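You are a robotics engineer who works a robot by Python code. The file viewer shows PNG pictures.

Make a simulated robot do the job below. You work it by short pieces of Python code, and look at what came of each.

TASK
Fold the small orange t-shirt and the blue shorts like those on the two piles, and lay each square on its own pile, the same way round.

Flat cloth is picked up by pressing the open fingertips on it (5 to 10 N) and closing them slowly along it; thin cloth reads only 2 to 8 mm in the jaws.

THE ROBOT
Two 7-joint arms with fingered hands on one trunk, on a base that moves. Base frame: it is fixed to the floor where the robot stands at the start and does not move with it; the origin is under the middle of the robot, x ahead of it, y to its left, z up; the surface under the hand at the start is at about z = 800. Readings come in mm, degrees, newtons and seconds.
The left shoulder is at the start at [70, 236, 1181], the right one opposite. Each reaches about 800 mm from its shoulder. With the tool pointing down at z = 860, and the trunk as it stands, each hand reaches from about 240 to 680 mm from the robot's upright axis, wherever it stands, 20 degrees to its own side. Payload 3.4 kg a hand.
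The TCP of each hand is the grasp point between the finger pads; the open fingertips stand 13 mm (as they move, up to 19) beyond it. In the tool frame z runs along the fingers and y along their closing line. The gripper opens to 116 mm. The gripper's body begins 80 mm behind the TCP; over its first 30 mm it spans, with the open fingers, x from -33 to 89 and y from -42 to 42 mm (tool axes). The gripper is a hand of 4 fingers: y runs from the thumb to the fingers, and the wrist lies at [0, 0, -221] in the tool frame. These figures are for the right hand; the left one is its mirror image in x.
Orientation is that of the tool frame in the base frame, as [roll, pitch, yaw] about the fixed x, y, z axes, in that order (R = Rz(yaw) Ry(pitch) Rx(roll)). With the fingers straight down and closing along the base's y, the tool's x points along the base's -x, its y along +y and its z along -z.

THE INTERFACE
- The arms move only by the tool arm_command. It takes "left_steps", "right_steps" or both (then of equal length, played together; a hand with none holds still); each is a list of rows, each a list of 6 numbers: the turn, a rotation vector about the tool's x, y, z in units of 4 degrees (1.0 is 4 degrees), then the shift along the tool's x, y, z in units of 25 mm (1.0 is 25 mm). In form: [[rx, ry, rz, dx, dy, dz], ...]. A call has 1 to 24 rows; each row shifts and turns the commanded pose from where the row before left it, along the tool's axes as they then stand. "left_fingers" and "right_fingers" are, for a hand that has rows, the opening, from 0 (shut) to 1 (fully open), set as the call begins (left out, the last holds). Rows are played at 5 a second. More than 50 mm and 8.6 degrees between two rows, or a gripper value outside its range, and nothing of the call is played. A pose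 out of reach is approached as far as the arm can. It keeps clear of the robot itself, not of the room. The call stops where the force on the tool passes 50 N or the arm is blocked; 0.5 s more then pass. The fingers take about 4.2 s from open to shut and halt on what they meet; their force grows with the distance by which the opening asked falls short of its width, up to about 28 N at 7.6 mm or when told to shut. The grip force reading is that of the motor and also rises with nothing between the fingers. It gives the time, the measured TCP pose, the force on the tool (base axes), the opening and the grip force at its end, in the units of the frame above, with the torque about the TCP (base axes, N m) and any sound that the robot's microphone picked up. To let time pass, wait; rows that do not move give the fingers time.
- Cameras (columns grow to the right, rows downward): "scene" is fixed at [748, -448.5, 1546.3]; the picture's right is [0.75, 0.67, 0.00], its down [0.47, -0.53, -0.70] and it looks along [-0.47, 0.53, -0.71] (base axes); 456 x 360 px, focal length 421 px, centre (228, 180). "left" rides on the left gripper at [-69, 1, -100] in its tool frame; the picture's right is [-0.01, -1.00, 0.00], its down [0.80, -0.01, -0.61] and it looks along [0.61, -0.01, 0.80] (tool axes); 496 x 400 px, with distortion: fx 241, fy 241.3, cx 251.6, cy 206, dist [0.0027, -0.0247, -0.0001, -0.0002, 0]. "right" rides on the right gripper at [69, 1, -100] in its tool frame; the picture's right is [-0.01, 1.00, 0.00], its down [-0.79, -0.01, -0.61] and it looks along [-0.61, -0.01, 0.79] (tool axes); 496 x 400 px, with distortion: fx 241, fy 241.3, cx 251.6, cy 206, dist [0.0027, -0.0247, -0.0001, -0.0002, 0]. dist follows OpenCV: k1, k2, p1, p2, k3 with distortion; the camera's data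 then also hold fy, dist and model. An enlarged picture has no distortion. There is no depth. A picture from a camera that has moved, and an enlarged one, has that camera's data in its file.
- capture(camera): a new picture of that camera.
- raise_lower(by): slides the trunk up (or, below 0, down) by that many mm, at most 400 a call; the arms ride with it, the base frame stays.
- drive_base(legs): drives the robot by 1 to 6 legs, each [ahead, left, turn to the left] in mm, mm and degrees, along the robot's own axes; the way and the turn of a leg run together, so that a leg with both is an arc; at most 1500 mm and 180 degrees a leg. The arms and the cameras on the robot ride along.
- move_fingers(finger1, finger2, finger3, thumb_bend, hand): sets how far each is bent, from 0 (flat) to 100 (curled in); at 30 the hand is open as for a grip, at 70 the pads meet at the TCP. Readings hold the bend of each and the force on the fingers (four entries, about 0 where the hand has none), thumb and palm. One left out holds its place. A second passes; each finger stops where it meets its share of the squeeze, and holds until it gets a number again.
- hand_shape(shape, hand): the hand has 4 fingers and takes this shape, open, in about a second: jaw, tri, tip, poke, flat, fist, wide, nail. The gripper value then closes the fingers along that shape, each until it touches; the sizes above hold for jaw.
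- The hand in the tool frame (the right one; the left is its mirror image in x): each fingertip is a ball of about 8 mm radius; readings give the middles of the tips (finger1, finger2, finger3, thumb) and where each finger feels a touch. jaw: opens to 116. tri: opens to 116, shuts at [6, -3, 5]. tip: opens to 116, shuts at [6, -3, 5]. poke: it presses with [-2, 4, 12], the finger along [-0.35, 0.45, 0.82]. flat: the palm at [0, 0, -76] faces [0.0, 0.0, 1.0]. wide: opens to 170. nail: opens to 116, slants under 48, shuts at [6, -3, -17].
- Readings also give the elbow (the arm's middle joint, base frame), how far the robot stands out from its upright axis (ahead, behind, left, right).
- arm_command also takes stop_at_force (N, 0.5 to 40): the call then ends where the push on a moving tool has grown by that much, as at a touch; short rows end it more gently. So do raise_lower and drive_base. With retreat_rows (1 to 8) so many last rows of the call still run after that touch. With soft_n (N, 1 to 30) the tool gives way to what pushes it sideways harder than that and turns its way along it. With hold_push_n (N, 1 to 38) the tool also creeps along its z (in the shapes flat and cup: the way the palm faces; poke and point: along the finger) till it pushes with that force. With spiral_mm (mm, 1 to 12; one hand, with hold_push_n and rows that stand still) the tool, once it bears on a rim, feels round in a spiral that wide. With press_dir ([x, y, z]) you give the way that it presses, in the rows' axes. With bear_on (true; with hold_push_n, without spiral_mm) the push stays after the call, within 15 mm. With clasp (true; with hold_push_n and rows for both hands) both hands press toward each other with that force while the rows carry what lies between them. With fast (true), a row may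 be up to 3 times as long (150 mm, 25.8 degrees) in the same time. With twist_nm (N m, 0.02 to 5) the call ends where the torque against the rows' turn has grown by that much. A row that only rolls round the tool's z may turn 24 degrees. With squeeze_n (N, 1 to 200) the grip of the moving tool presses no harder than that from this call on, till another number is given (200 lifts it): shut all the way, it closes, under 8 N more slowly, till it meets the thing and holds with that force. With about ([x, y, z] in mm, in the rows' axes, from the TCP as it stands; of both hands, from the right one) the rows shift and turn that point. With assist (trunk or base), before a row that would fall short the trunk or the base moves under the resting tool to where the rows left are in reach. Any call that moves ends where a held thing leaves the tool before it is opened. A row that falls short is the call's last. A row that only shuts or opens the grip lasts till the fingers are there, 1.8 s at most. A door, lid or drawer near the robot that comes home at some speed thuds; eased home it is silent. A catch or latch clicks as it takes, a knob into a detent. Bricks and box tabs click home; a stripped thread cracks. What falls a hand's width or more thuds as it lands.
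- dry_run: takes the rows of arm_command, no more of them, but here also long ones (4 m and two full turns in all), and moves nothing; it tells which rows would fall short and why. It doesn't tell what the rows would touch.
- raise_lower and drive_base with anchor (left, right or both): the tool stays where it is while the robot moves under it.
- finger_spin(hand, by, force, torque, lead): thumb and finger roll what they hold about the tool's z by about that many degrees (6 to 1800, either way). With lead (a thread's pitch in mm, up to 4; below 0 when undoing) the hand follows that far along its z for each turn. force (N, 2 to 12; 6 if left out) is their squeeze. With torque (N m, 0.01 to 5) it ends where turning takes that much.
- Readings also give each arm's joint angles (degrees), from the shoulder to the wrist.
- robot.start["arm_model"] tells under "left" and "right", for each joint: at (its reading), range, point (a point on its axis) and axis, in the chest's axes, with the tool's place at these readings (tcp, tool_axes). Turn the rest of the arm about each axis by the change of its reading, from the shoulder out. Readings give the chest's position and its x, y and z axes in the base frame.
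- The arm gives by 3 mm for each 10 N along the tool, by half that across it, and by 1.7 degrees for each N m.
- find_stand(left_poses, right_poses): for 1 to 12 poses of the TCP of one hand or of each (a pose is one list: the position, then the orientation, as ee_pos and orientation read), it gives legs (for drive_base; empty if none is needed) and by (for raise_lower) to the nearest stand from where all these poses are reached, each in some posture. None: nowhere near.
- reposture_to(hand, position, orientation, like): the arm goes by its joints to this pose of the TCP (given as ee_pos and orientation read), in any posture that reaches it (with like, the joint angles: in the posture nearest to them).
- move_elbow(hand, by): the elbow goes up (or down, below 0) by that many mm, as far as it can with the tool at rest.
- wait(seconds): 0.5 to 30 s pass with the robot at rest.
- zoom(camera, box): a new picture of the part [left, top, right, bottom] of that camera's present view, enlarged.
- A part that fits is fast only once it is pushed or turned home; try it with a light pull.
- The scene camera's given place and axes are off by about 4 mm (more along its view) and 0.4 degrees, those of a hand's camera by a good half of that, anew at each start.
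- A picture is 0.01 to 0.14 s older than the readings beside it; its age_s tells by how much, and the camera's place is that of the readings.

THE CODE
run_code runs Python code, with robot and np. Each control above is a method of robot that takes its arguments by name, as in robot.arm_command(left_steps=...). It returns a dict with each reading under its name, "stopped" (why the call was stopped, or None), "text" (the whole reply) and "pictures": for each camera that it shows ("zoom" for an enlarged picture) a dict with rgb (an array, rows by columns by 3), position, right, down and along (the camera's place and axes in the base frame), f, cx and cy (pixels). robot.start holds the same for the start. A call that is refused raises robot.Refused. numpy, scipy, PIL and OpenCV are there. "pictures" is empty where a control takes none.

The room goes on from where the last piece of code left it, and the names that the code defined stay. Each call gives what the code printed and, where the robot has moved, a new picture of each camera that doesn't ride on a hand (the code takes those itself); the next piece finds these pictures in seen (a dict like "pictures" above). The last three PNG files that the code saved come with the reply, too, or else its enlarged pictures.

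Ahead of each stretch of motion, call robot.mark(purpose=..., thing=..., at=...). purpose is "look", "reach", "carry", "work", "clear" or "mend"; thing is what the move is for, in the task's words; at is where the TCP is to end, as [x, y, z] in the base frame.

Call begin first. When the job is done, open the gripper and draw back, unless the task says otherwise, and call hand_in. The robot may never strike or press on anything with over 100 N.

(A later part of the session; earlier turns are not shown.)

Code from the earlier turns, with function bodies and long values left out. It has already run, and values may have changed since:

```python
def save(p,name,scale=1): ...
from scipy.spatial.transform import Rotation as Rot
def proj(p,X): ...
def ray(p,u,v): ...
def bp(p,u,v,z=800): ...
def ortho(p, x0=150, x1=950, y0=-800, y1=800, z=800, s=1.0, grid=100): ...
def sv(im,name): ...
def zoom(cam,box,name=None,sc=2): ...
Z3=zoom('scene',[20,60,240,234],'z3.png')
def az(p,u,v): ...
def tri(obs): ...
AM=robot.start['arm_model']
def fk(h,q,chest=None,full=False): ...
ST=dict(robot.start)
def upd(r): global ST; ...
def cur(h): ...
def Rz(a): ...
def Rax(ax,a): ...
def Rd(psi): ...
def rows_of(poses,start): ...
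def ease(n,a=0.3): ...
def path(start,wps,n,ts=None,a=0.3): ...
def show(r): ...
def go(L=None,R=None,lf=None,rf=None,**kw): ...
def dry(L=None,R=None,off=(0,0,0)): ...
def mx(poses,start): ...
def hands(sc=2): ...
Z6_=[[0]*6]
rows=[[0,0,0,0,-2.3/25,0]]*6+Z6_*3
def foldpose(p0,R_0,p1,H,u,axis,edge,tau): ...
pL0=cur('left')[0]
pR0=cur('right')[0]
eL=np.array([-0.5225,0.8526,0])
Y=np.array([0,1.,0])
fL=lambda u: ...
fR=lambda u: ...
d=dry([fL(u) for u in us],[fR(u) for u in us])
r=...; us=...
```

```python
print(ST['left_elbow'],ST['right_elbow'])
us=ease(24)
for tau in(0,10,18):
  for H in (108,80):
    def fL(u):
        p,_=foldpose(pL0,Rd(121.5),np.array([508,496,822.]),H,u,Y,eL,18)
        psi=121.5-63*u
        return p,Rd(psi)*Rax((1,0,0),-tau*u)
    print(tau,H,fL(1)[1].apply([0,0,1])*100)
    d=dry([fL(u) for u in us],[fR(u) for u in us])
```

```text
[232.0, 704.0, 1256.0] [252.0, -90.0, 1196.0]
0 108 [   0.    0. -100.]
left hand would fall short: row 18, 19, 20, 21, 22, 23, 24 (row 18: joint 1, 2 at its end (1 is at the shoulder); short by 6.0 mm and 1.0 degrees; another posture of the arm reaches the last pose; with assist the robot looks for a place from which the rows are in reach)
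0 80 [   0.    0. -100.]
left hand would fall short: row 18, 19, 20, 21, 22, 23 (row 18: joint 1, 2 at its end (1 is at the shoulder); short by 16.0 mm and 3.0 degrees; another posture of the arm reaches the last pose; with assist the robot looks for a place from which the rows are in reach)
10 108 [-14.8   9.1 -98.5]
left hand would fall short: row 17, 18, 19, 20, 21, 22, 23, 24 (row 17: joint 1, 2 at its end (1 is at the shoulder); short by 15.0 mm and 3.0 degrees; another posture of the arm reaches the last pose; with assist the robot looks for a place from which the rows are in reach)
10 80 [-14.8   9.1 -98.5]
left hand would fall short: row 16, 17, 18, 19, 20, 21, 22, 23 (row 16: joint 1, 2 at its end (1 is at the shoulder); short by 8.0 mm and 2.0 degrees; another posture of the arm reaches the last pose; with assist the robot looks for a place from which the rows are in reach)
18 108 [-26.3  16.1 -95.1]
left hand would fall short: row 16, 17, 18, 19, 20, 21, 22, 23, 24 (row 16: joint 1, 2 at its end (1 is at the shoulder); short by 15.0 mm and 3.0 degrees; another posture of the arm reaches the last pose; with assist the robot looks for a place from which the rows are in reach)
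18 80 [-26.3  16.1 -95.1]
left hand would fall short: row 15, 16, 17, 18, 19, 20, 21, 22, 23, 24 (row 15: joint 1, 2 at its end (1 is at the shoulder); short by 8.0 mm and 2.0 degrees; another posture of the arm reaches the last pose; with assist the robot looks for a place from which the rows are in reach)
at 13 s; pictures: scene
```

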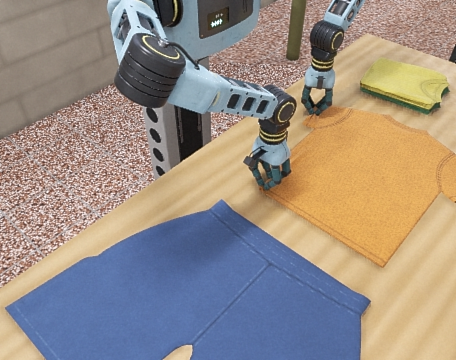

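```python
def fL(u):
    p,_=foldpose(pL0,Rd(121.5),np.array([508,496,822.]),105,u,Y,eL,18)
    return p,Rd(121.5-63*u)*Rax((1,0,0),-20*u*u)
us=0.55*ease(12)
d=dry([fL(u) for u in us],[fR(u) for u in us])
if 'every row' in d['text']:
    robot.mark(purpose='work',thing='orange t-shirt: fold near side in',at=[508,496,822])
    r=go([fL(u) for u in us],[fR(u) for u in us])
    P3=hands();c=zoom('scene',[230,60,456,238],'z3.png')
```

```text
every row is in reach
t 15.5 stopped None base [-41.5, 301.0, -0.5] chest [-40.3, 299.7, 1180.6]
  left [390.8, 494.2, 919.5] [173.3, -0.3, -93.1] F [-0.7, 0.1, 0.1] w 0.0 gf 28.5 q [-56.9, 141.0, 41.9, 107.3, -64.9, 63.9, 47.0]
  right [383.9, 158.7, 855.9] [166.0, 0.0, -90.4] F [-0.6, -0.7, -0.9] w 0.0 gf 28.1 q [96.4, 32.5, -117.4, 94.2, -73.6, 73.3, 55.0]
   > left joints allow a turn about the tool's z of: [220.0, -130.0]
   > right joints allow a turn about the tool's z of: [130.0, -220.0]
at 16 s; pictures: scene, left.png, right.png, z3.png
```

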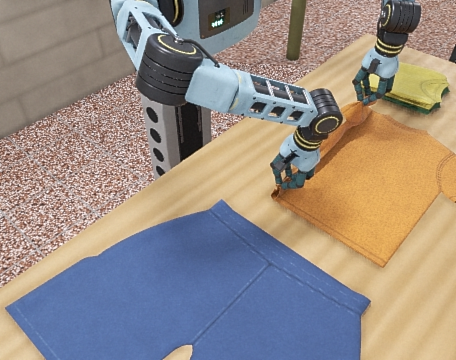

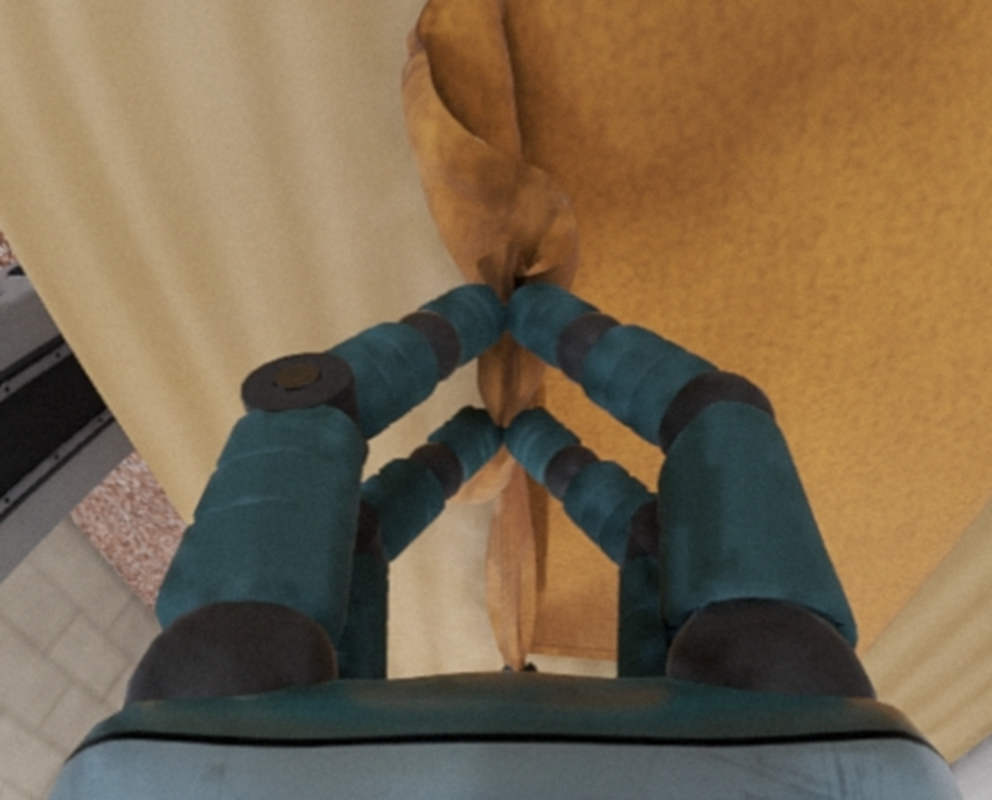

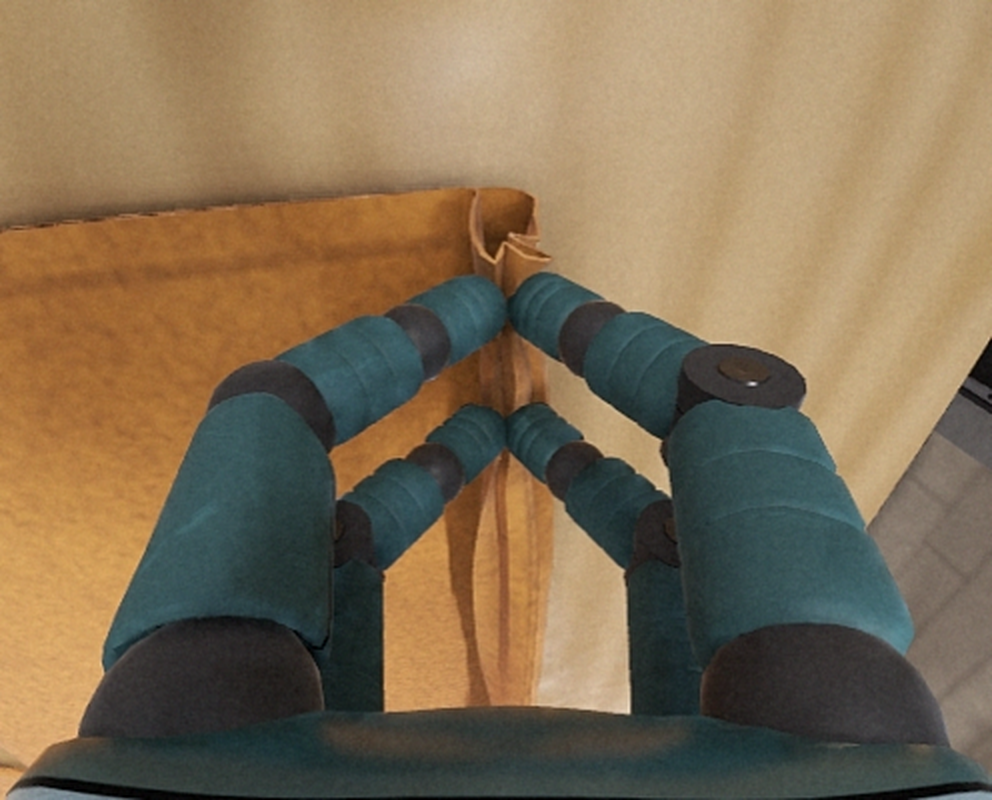

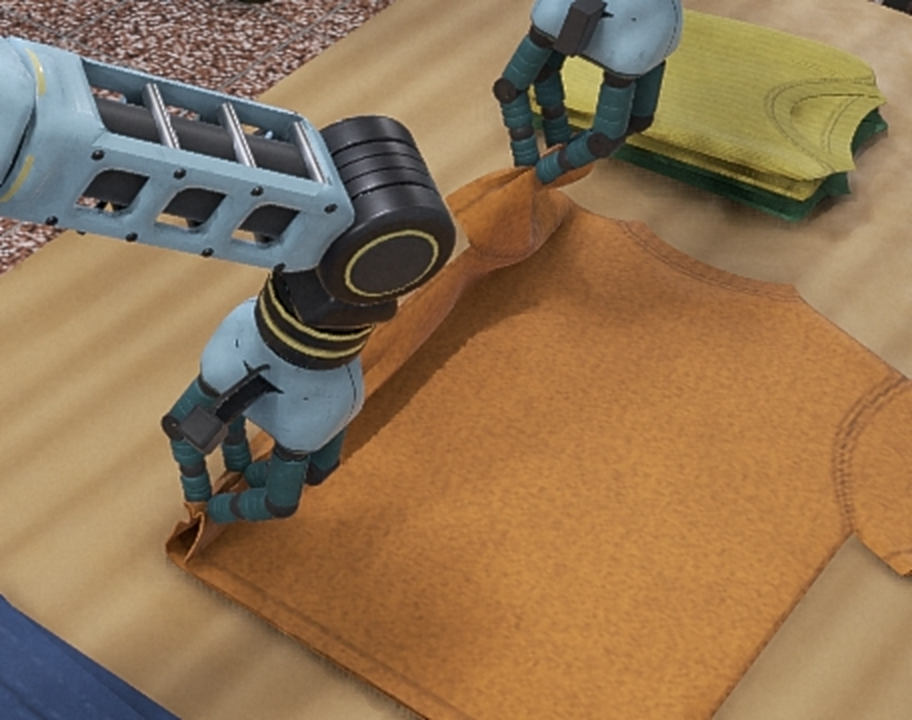

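```python
r=show(robot.drive_base(legs=[[95,0,0]],anchor='both'))
us=0.55+0.45*ease(10)
d=dry([fL(u) for u in us],[fR(u) for u in us])
```

```text
t 19.2 stopped None base [51.8, 299.3, -0.8] chest [54.3, 298.9, 1181.0]
  left [391.5, 494.1, 919.5] [173.4, -0.3, -93.0] F [0.0, 0.3, 0.0] w 0.0 gf 27.6 q [-47.9, 132.4, 36.2, 130.3, -73.4, 61.0, 60.8]
  right [384.5, 159.2, 855.8] [166.0, 0.0, -90.4] F [0.1, -0.5, 0.9] w 0.0 gf 28.4 q [99.4, 40.5, -120.9, 117.7, -80.8, 68.8, 70.5]
left hand would fall short: row 7, 8, 9, 10 (row 7: joint 1, 2 at its end (1 is at the shoulder); short by 17.0 mm and 3.0 degrees; another posture of the arm reaches the last pose; with assist the robot looks for a place from which the rows are in reach)
at 19 s; pictures: scene
```

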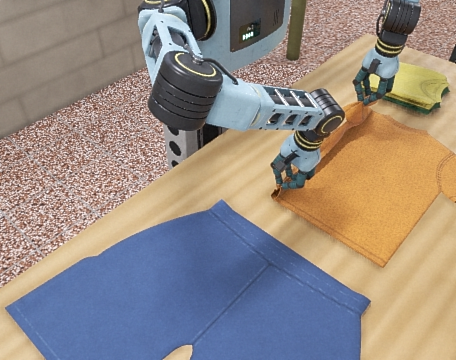

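```python
from scipy.optimize import least_squares
for zz in(950,980,1000,1020,1050): print(zz,bp(Z3,310/2,275/2,zz),bp(Z3,520/2,200/2,zz),bp(Z3,700/2,70/2,zz))
def ik(h,p,R,q0,chest,head=0):
    lo,hi=np.array(AM[h]['range']).T
    H=Rz(-head);pl=H.apply(np.array(p,float)-np.array(chest));Rl=H*R
    def f(q):
        P,T=fk(h,q,[0,0,0]);return np.r_[P-pl,200*(Rot.from_matrix(T).inv()*Rl).as_rotvec(),0.01*(q-q0)]
    s=least_squares(f,np.clip(q0,lo+1.01,hi-1.01),bounds=(lo+1,hi-1))
    e=f(s.x);return s.x,round(np.linalg.norm(e[:3]),1),round(np.degrees(np.linalg.norm(e[3:6])/200),1)
q0=np.array(ST['left_joint angles'])
for ch in[(54,299,1181),(54,299,1100),(54,299,1060),(130,299,1181),(130,299,1100),(130,260,1181),(130,260,1100)]:
    print(ch,ik('left',*fL(1),q0,ch),ik('left',fL(1)[0],Rd(58.5),q0,ch)[1:],ik('right',*fR(1),np.array(ST['right_joint angles']),ch))
```

```text
950 [ 12.1 -80.7 950. ] [ 44.6  42.4 950. ] [ 22.3 210.6 950. ]
980 [ 49.1 -99.2 980. ] [ 80.   17.7 980. ] [ 58.8 177.4 980. ]
1000 [  73.8 -111.6 1000. ] [ 103.6    1.2 1000. ] [  83.1  155.3 1000. ]
1020 [  98.5 -123.9 1020. ] [ 127.2  -15.3 1020. ] [ 107.5  133.2 1020. ]
1050 [ 135.5 -142.4 1050. ] [ 162.6  -40.  1050. ] [ 144.   100.1 1050. ]
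(54, 299, 1181) (array([-65. , 146. ,  35.6, 101.3, -66.7,  56.4,  15.9]), np.float64(43.2), np.float64(11.7)) (np.float64(11.8), np.float64(2.6)) (array([  89.3,   32.1, -117.7,   93.1,  -69.7,   75.7,   53.4]), np.float64(0.0), np.float64(0.0))
(54, 299, 1100) (array([-65. , 146. ,  46.6,  96.1, -64.3,  74.2,  15.4]), np.float64(19.3), np.float64(6.0)) (np.float64(0.0), np.float64(0.0)) (array([  98.4,   36. , -114.2,   99.7,  -64.2,   83.2,   56.4]), np.float64(0.0), np.float64(0.0))
(54, 299, 1060) (array([-65. , 146. ,  52.3,  93.5, -63.7,  82.8,  15.5]), np.float64(11.7), np.float64(3.7)) (np.float64(0.0), np.float64(0.0)) (array([ 102.5,   37.3, -111.9,  101.3,  -61. ,   87.2,   57.5]), np.float64(0.0), np.float64(0.0))
(130, 299, 1181) (array([-65. , 146. ,  34.7, 110.7, -70.2,  57.3,  24.8]), np.float64(23.5), np.float64(6.4)) (np.float64(0.0), np.float64(0.0)) (array([  91.9,   38.2, -122.1,  111.8,  -74.9,   69.5,   65. ]), np.float64(0.0), np.float64(0.0))
(130, 299, 1100) (array([-64.2, 146. ,  46. , 107.2, -65.4,  75.4,  25. ]), np.float64(0.0), np.float64(0.0)) (np.float64(0.0), np.float64(0.0)) (array([ 101.4,   42.7, -117.1,  118.6,  -67.1,   77.6,   67.1]), np.float64(0.0), np.float64(0.0))
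(130, 260, 1181) (array([-65. , 146. ,  31.2, 107.5, -68.9,  58.5,  20. ]), np.float64(11.8), np.float64(3.3)) (np.float64(0.0), np.float64(0.0)) (array([  90.1,   31.1, -119.6,  108.7,  -73.6,   69.1,   68.9]), np.float64(0.0), np.float64(0.0))
(130, 260, 1100) (array([-60.6, 141.1,  40.8, 108.7, -66.6,  74.8,  20.3]), np.float64(0.0), np.float64(0.0)) (np.float64(0.0), np.float64(0.0)) (array([  99.5,   35.1, -114.5,  115.3,  -65.6,   76.2,   71.2]), np.float64(0.0), np.float64(0.0))
at 19 s; pictures: none, as the robot has not moved
```

```python
r=show(robot.raise_lower(by=-100,anchor='both'))
us=0.55+0.45*ease(10)
for tau in(20,14,10,6,0):
    def fL(u):
        p,_=foldpose(pL0,Rd(121.5),np.array([508,496,822.]),105,u,Y,eL,18)
        return p,Rd(121.5-63*u)*Rax((1,0,0),-(6+(tau-6)*(u-.55)/.45))
    d=dry([fL(u) for u in us],[fR(u) for u in us])
    if 'every row' in d['text']: break
print(tau)
if 'every row' in d['text']:
    r=go([fL(u) for u in us],[fR(u) for u in us])
    P3=hands();c=zoom('scene',[230,70,456,248],'z3.png')
```

```text
t 21.2 stopped None base [51.8, 299.3, -0.8] chest [53.7, 298.9, 1082.0]
  left [390.9, 494.1, 920.0] [173.5, -0.3, -93.0] F [-0.2, 0.2, -0.1] w 0.0 gf 28.1 q [-34.9, 127.8, 43.3, 129.7, -59.2, 75.8, 56.2]
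  right [384.7, 159.4, 856.9] [166.1, 0.0, -90.4] F [-0.4, -0.2, 0.3] w 0.0 gf 27.9 q [110.6, 44.7, -113.4, 121.9, -68.5, 79.6, 70.1]
left hand would fall short: row 9, 10 (row 9: joint 1, 2 at its end (1 is at the shoulder); short by 15.0 mm and 2.0 degrees; another posture of the arm reaches the last pose; with assist the robot looks for a place from which the rows are in reach)
every row is in reach
14
t 23.8 stopped None base [51.8, 299.3, -0.8] chest [53.9, 298.6, 1080.7]
  left [507.3, 496.1, 822.4] [165.9, 0.0, -121.5] F [-1.6, -0.4, 1.1] w 0.0 gf 28.2 q [-66.1, 146.6, 50.6, 94.5, -65.8, 77.6, 17.2]
  right [424.1, 158.8, 820.0] [155.2, 0.0, -90.0] F [-0.6, 0.1, 1.6] w 0.0 gf 27.9 q [101.3, 36.2, -114.0, 101.1, -62.3, 84.3, 56.7]
   > left joints allow a turn about the tool's z of: [190.0, -150.0]
   > right joints allow a turn about the tool's z of: [130.0, -230.0]
at 25 s; pictures: scene, left.png, right.png, z3.png
```

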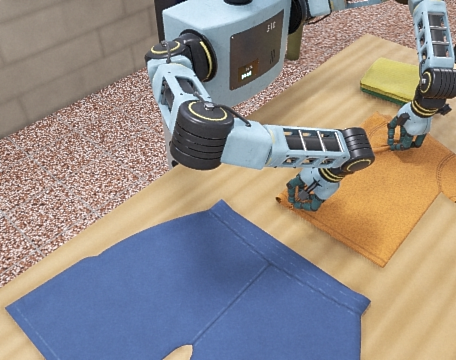

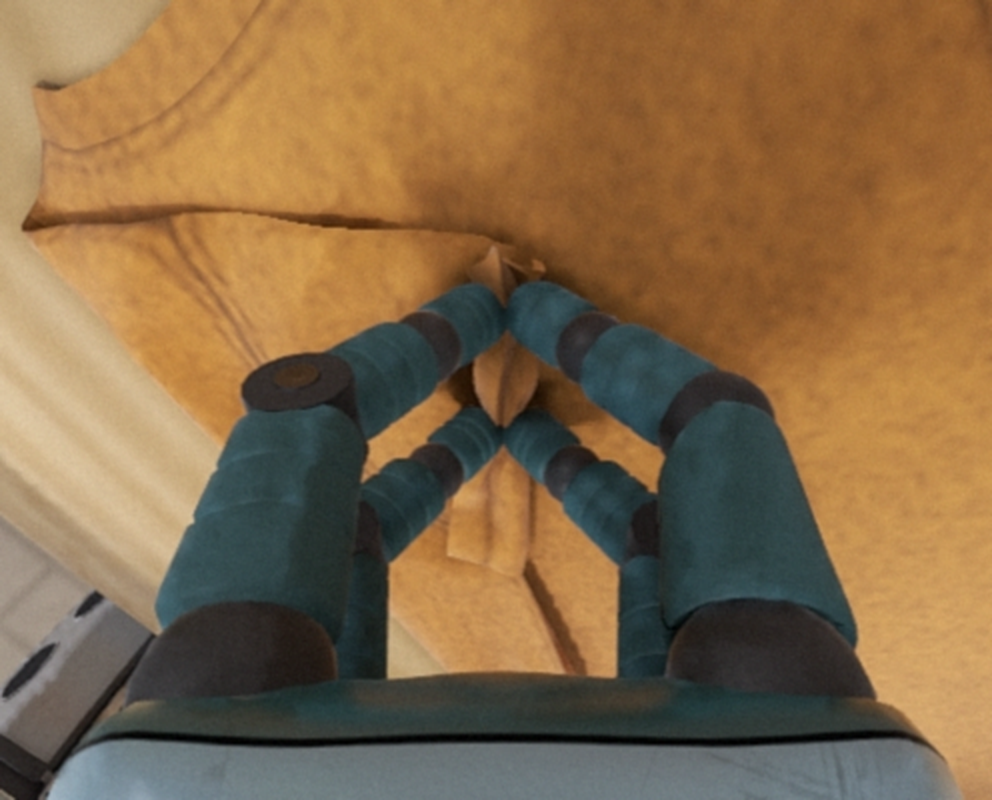

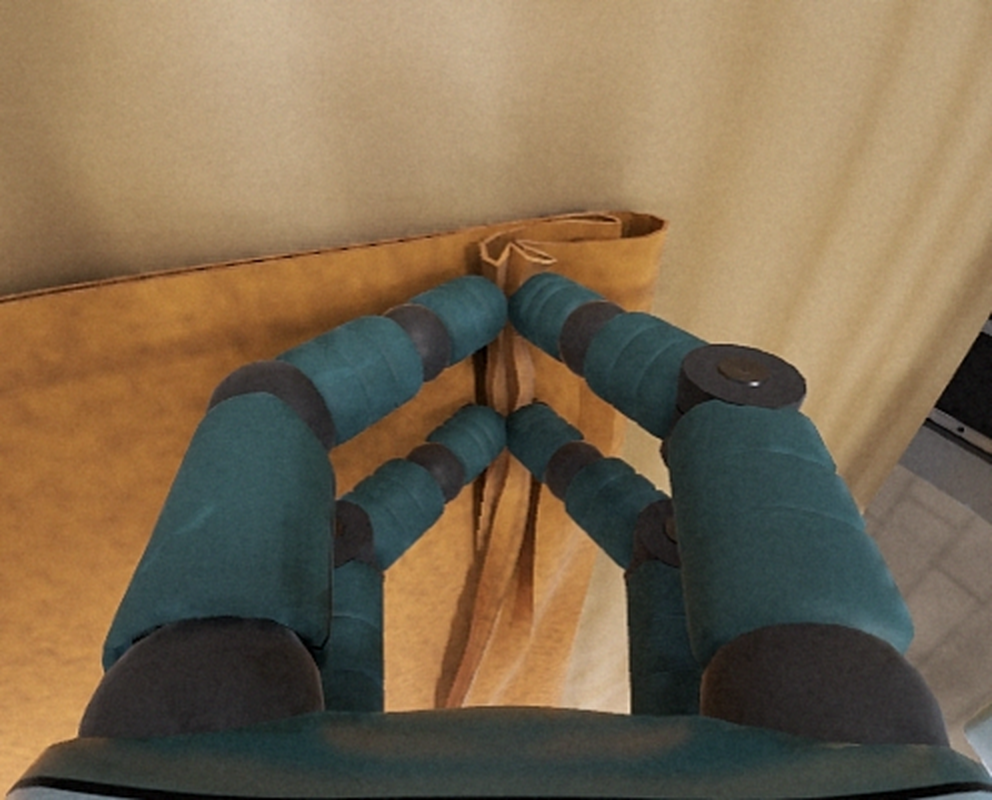

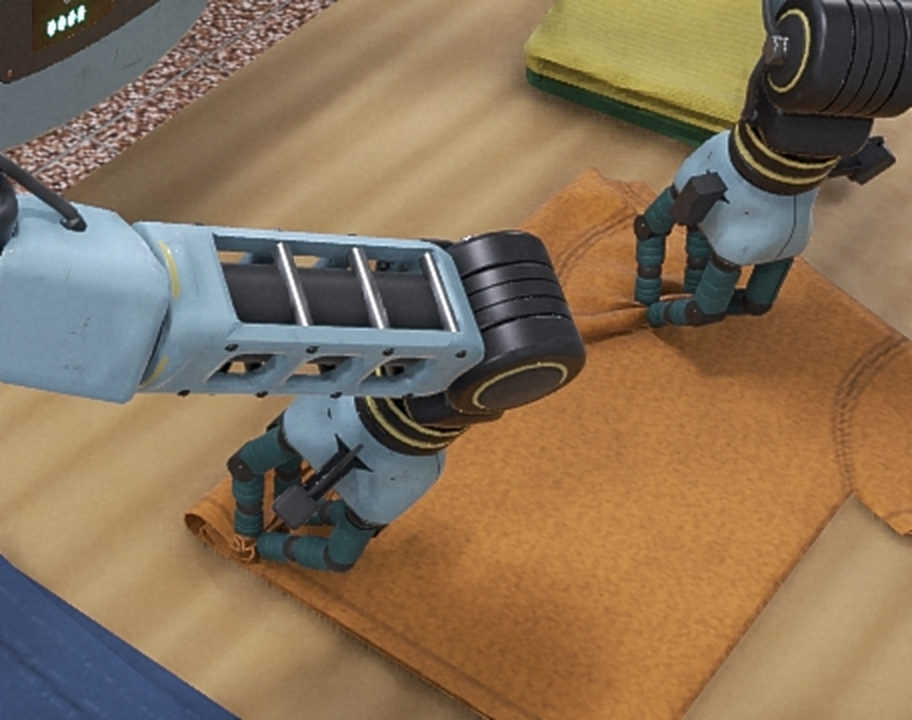

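```python
sv(np.vstack([ortho(P3['left'],330,560,100,660,z=804,s=2,grid=50),ortho(P3['right'],330,560,100,660,z=804,s=2,grid=50)]),'z1.png')
sv(ortho(c,300,720,80,680,z=804,s=1.8,grid=50),'z2.png')
print(bp(P3['right'],667/2,220/2,805),bp(P3['left'],24/2,230/2,805))
```

```text
[366.5 128.8 805. ] [377.4 603.  805. ]
at 25 s; pictures: z1.png, z2.png
```

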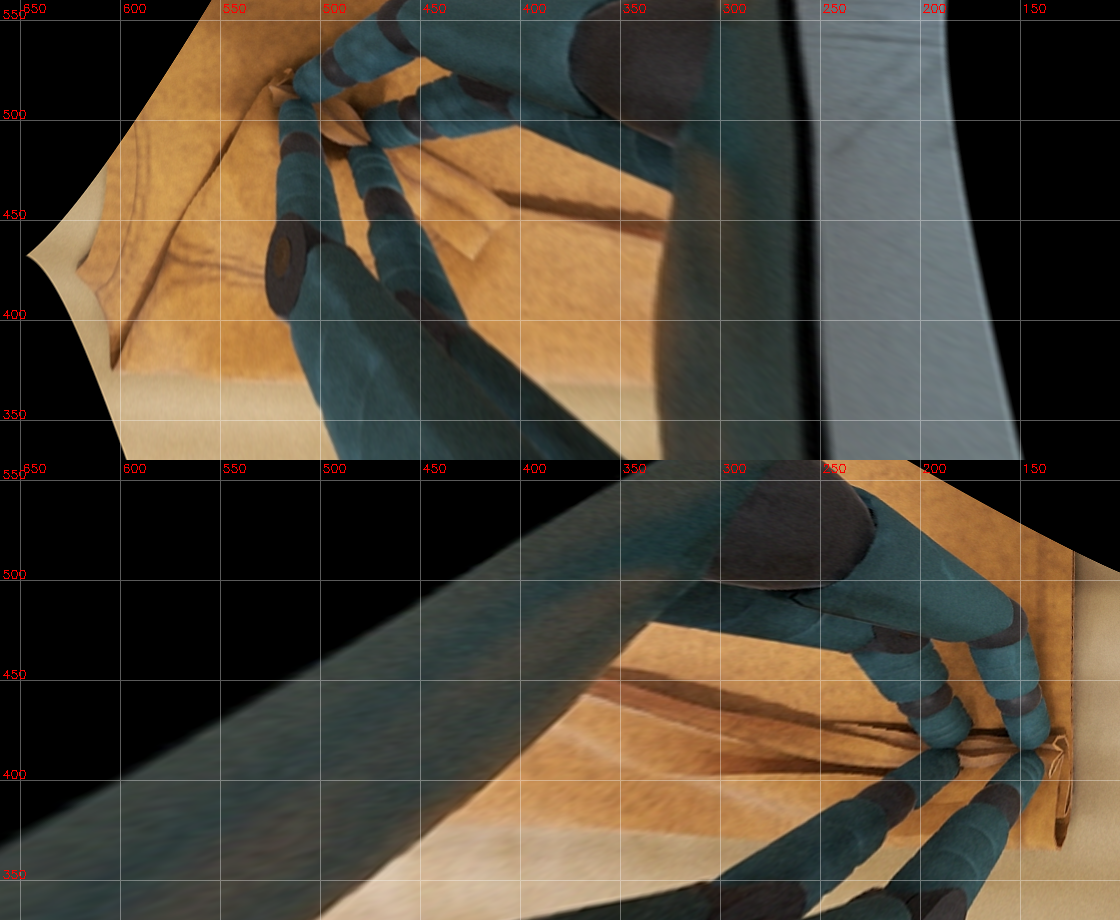

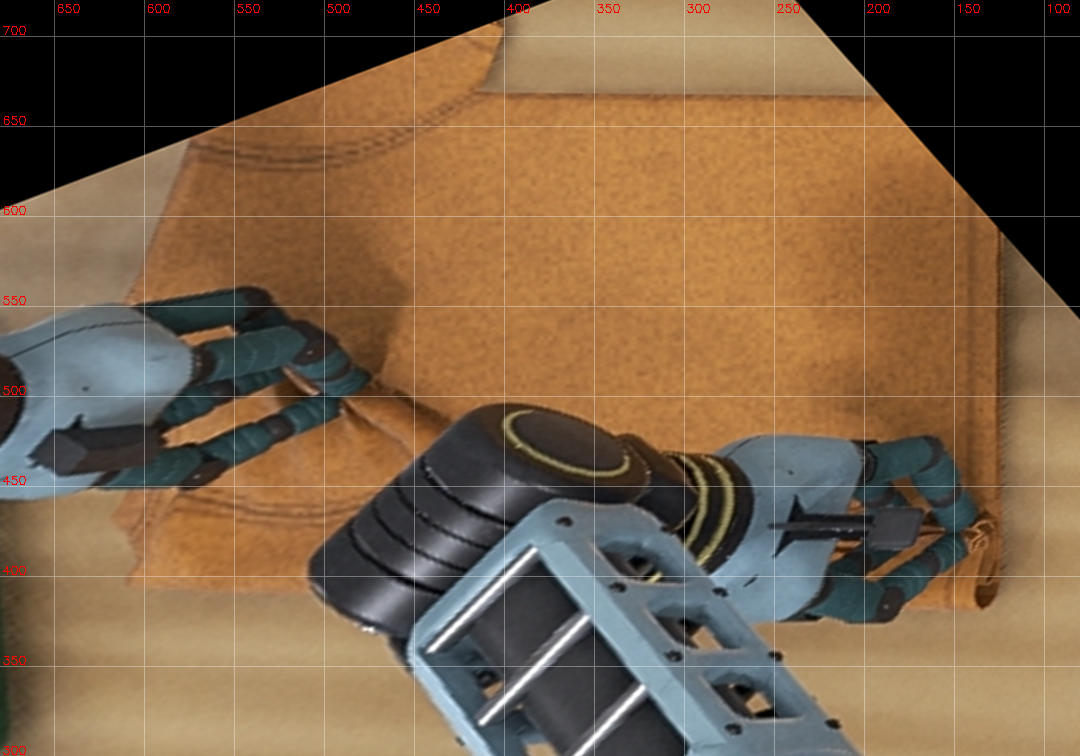

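```python
RL=Rd(58.5)*Rax((1,0,0),-7)
L=path(cur('left'),[((516,496,822),RL)],4);R=path(cur('right'),[((447,159,821),cur('right')[1])],4)
d=dry(L,R)
if 'every row' in d['text']:
    r=go(L,R)
    P3=hands();print(bp(P3['right'],667/2,220/2,805))
    sv(np.vstack([ortho(P3['left'],330,560,100,660,z=806,s=2,grid=50),ortho(P3['right'],330,560,100,660,z=806,s=2,grid=50)]),'z1.png')
```

```text
every row is in reach
t 27.2 stopped None base [51.8, 299.3, -0.8] chest [53.9, 298.8, 1080.7]
  left [516.8, 495.6, 821.9] [173.0, -0.3, -121.4] F [-1.9, 0.2, 2.7] w 0.0 gf 27.9 q [-64.3, 142.5, 50.1, 98.9, -69.3, 71.3, 18.4]
  right [446.9, 159.3, 820.9] [155.1, 0.0, -89.9] F [-0.7, -1.2, 1.2] w 0.0 gf 28.0 q [100.3, 33.6, -113.3, 94.6, -61.7, 86.2, 53.4]
   > left joints allow a turn about the tool's z of: [190.0, -150.0]
   > right joints allow a turn about the tool's z of: [130.0, -230.0]
[388.5 129.4 805. ]
at 27 s; pictures: scene, left.png, right.png, z1.png
```

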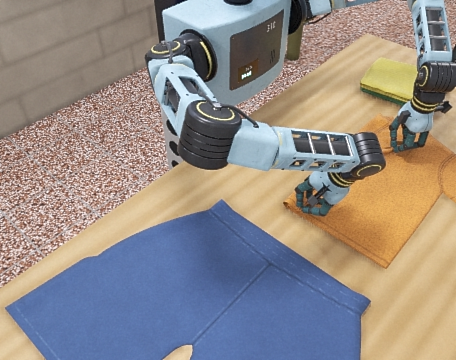

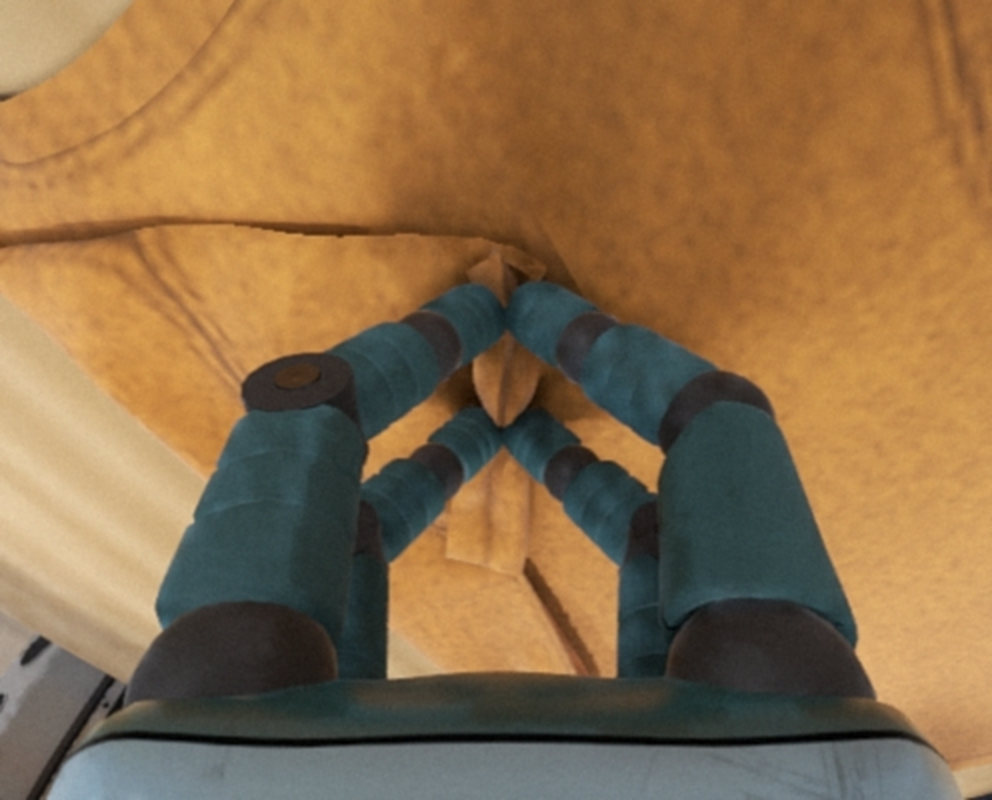

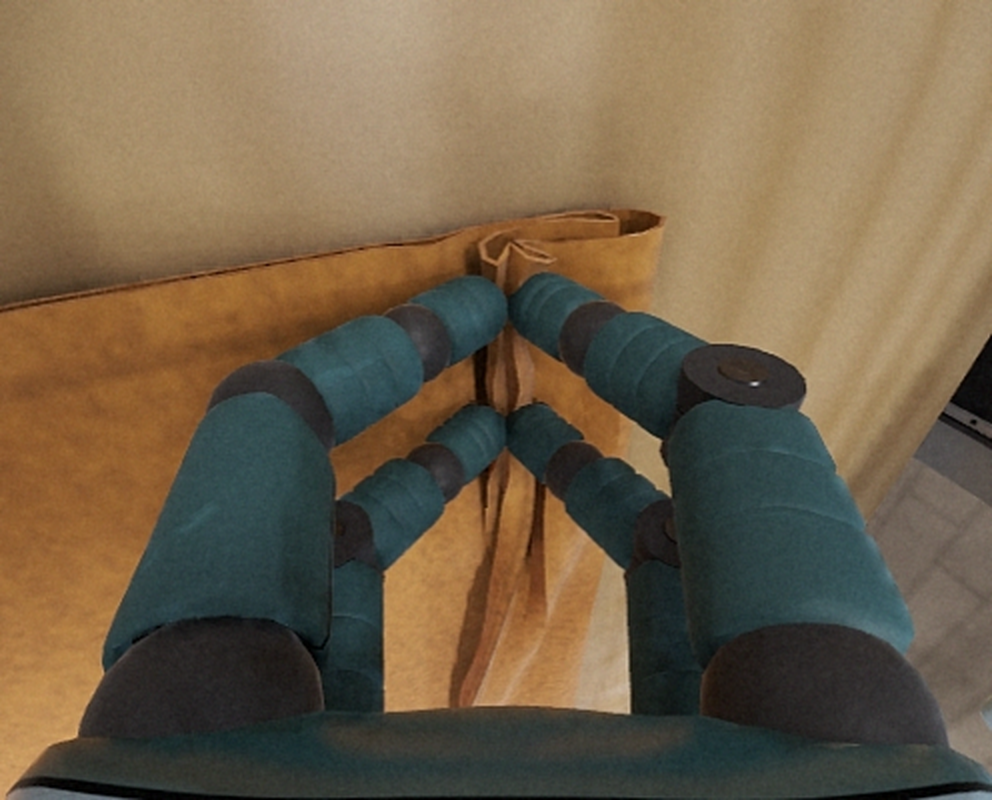

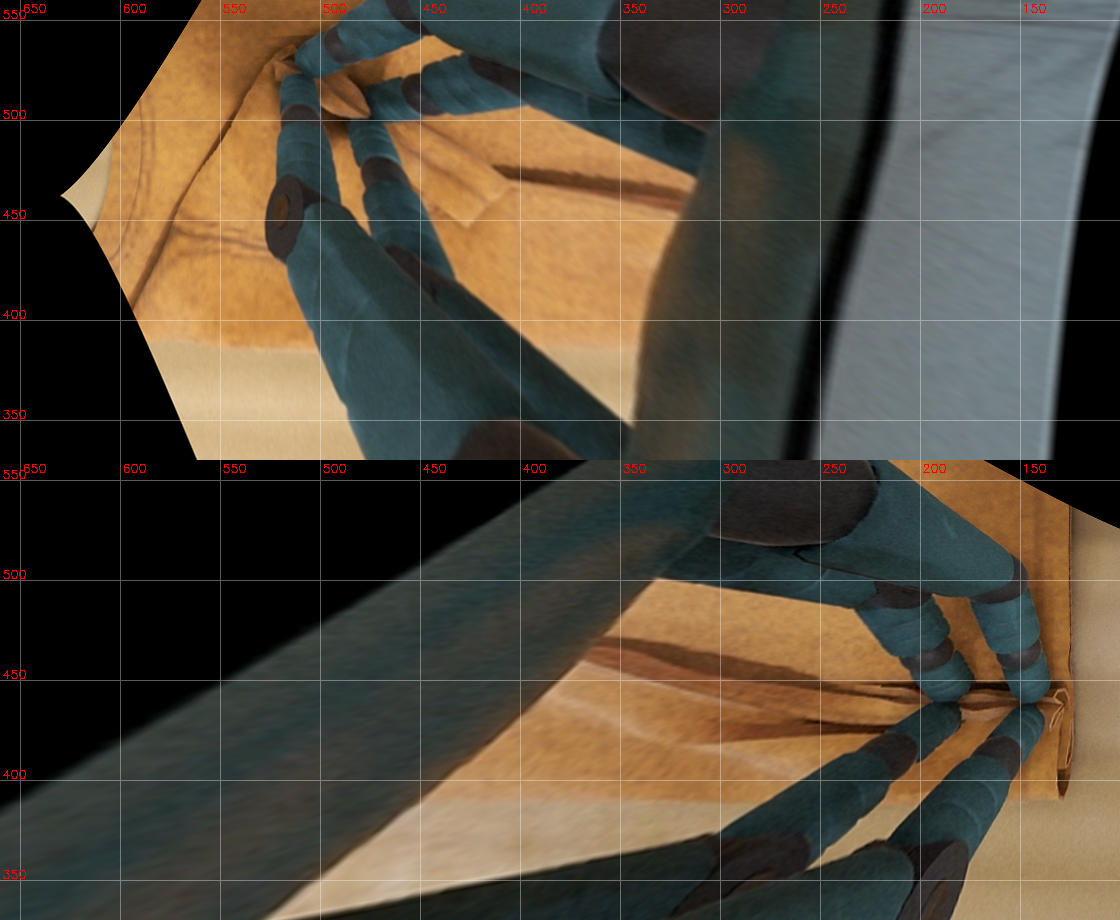

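```python
c2=zoom('scene',[260,130,456,285],'z3.png')
sv(ortho(c2,330,720,80,680,z=804,s=1.8,grid=50),'z2.png')
a=zoom('right',[100,60,360,200],'z1.png')
```

```text
at 28 s; pictures: z3.png, z2.png, z1.png
```

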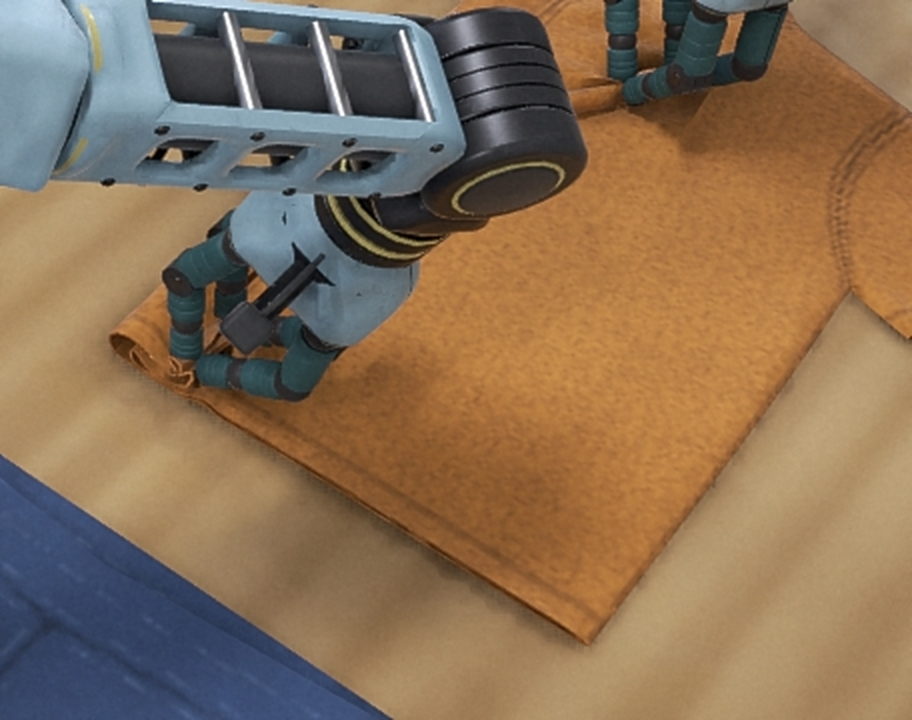

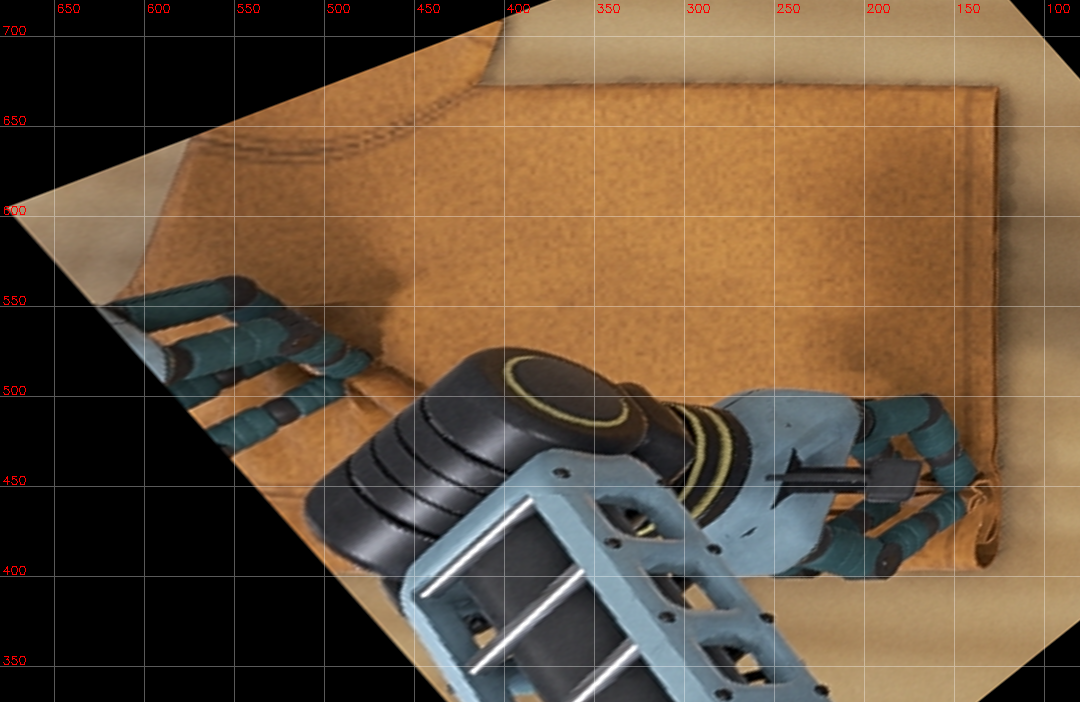

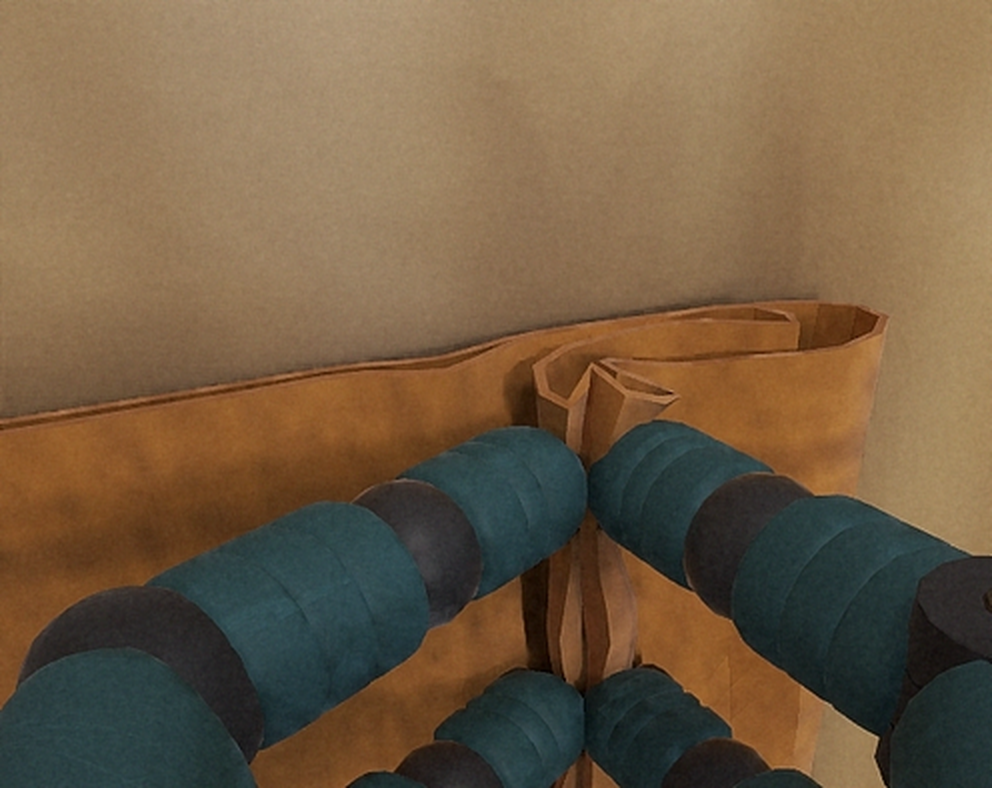

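```python
robot.mark(purpose='clear',thing='orange t-shirt',at=[535,495,920])
pl,Rl=cur('left');pr,Rr=cur('right')
L=[(pl+[0,0,2],Rl),(pl+[0,0,4],Rl),(pl+[1,0,7],Rl)]+path((pl+[1,0,7],Rl),[(pl+[8,-3,35],Rl),((535,500,930),Rd(70))],8)
R=[(pr+[0,0,2],Rr),(pr+[0,0,4],Rr),(pr+[1,0,7],Rr)]+path((pr+[1,0,7],Rr),[(pr+[12,0,35],Rax(Y,18)*Rd(90)),((520,159,920),Rd(90))],8)
d=dry(L,R)
if 'every row' in d['text']:
    r=go(L,R,lf=32/116,rf=32/116)
    P3=hands();c=zoom('scene',[240,90,456,270],'z3.png')
```

```text
every row is in reach
t 30.3 stopped None base [51.8, 299.3, -0.8] chest [54.4, 298.8, 1081.1]
  left [535.0, 499.9, 929.6] [180.0, 0.3, -110.3] F [-0.3, -0.2, -0.1] w 33.5 gf 0.0 q [-51.7, 137.8, 53.7, 100.0, -64.4, 78.1, 26.5]
  right [520.9, 159.0, 920.1] [179.9, 0.0, -90.0] F [-0.7, -0.2, -0.2] w 32.3 gf 0.1 q [113.6, 37.3, -108.0, 100.1, -72.3, 83.8, 58.3]
   > left joints allow a turn about the tool's z of: [200.0, -150.0]
   > right joints allow a turn about the tool's z of: [130.0, -230.0]
at 30 s; pictures: scene, left.png, right.png, z3.png
```

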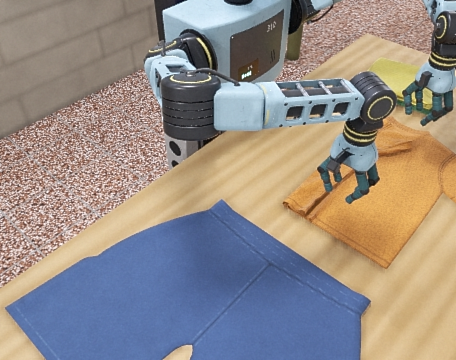

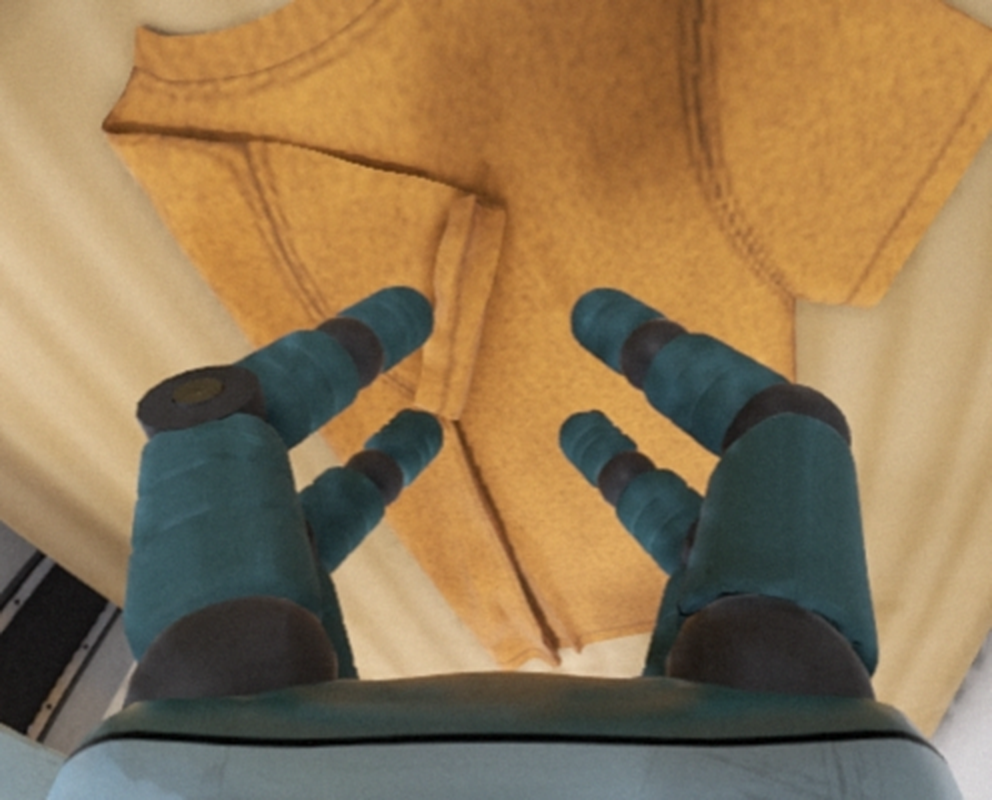

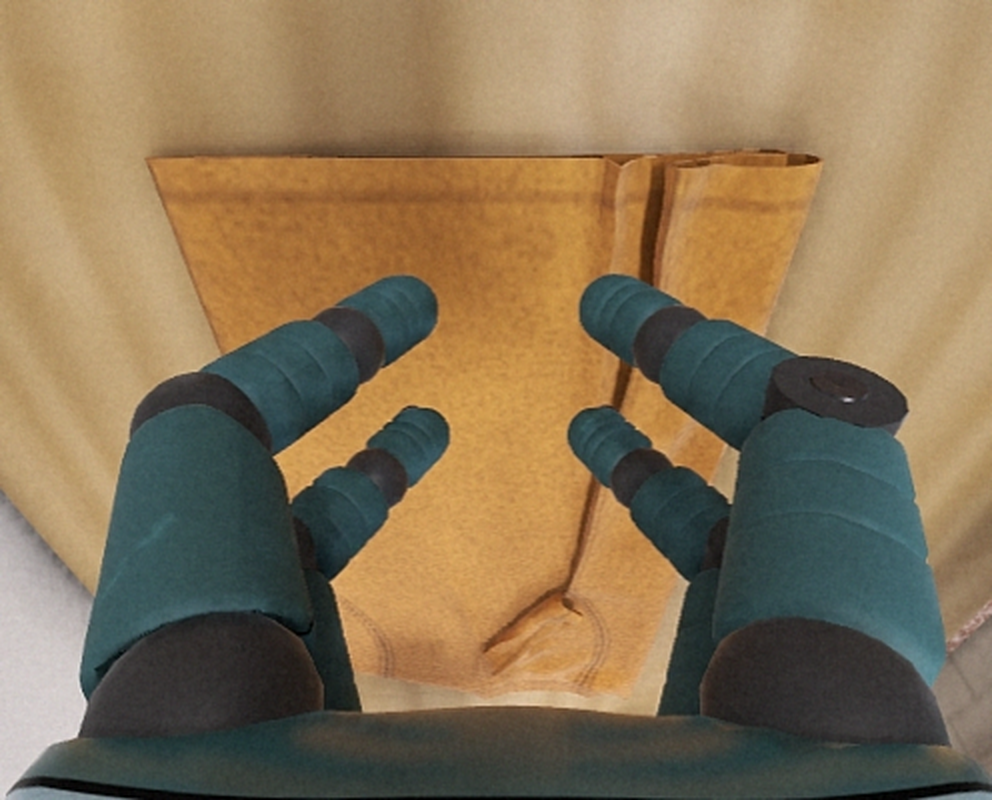

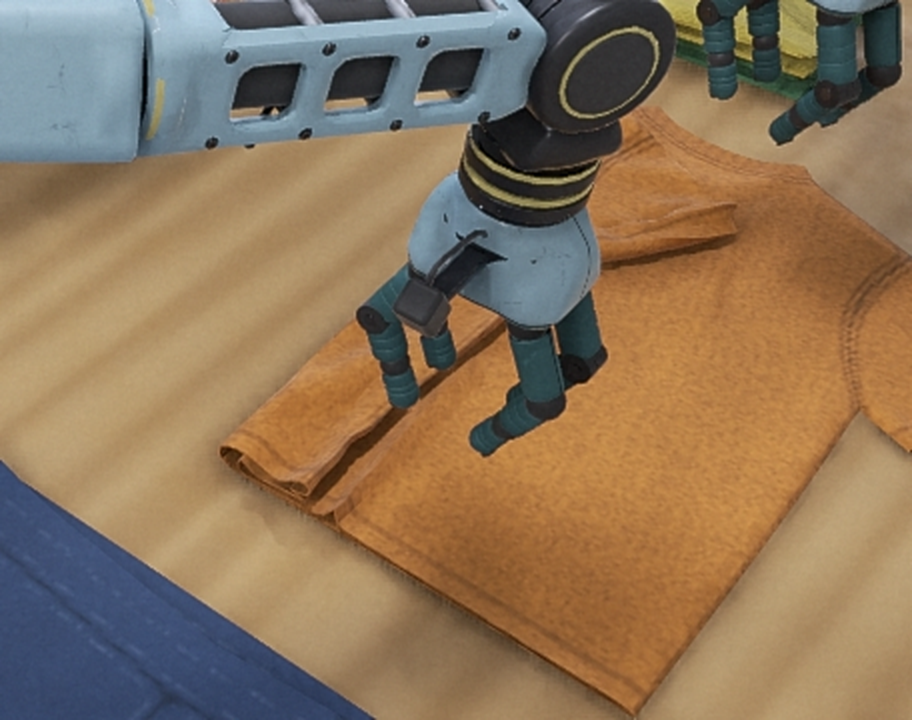

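```python
a=zoom('scene',[275,180,335,228],'z1.png')
b=zoom('right',[280,50,430,170],'z2.png')
sv(np.vstack([ortho(P3['left'],350,800,100,660,z=804,s=1.6,grid=50),ortho(P3['right'],350,720,100,660,z=804,s=1.6,grid=50)]),'z3.png')
```

```text
at 30 s; pictures: z1.png, z2.png, z3.png
```

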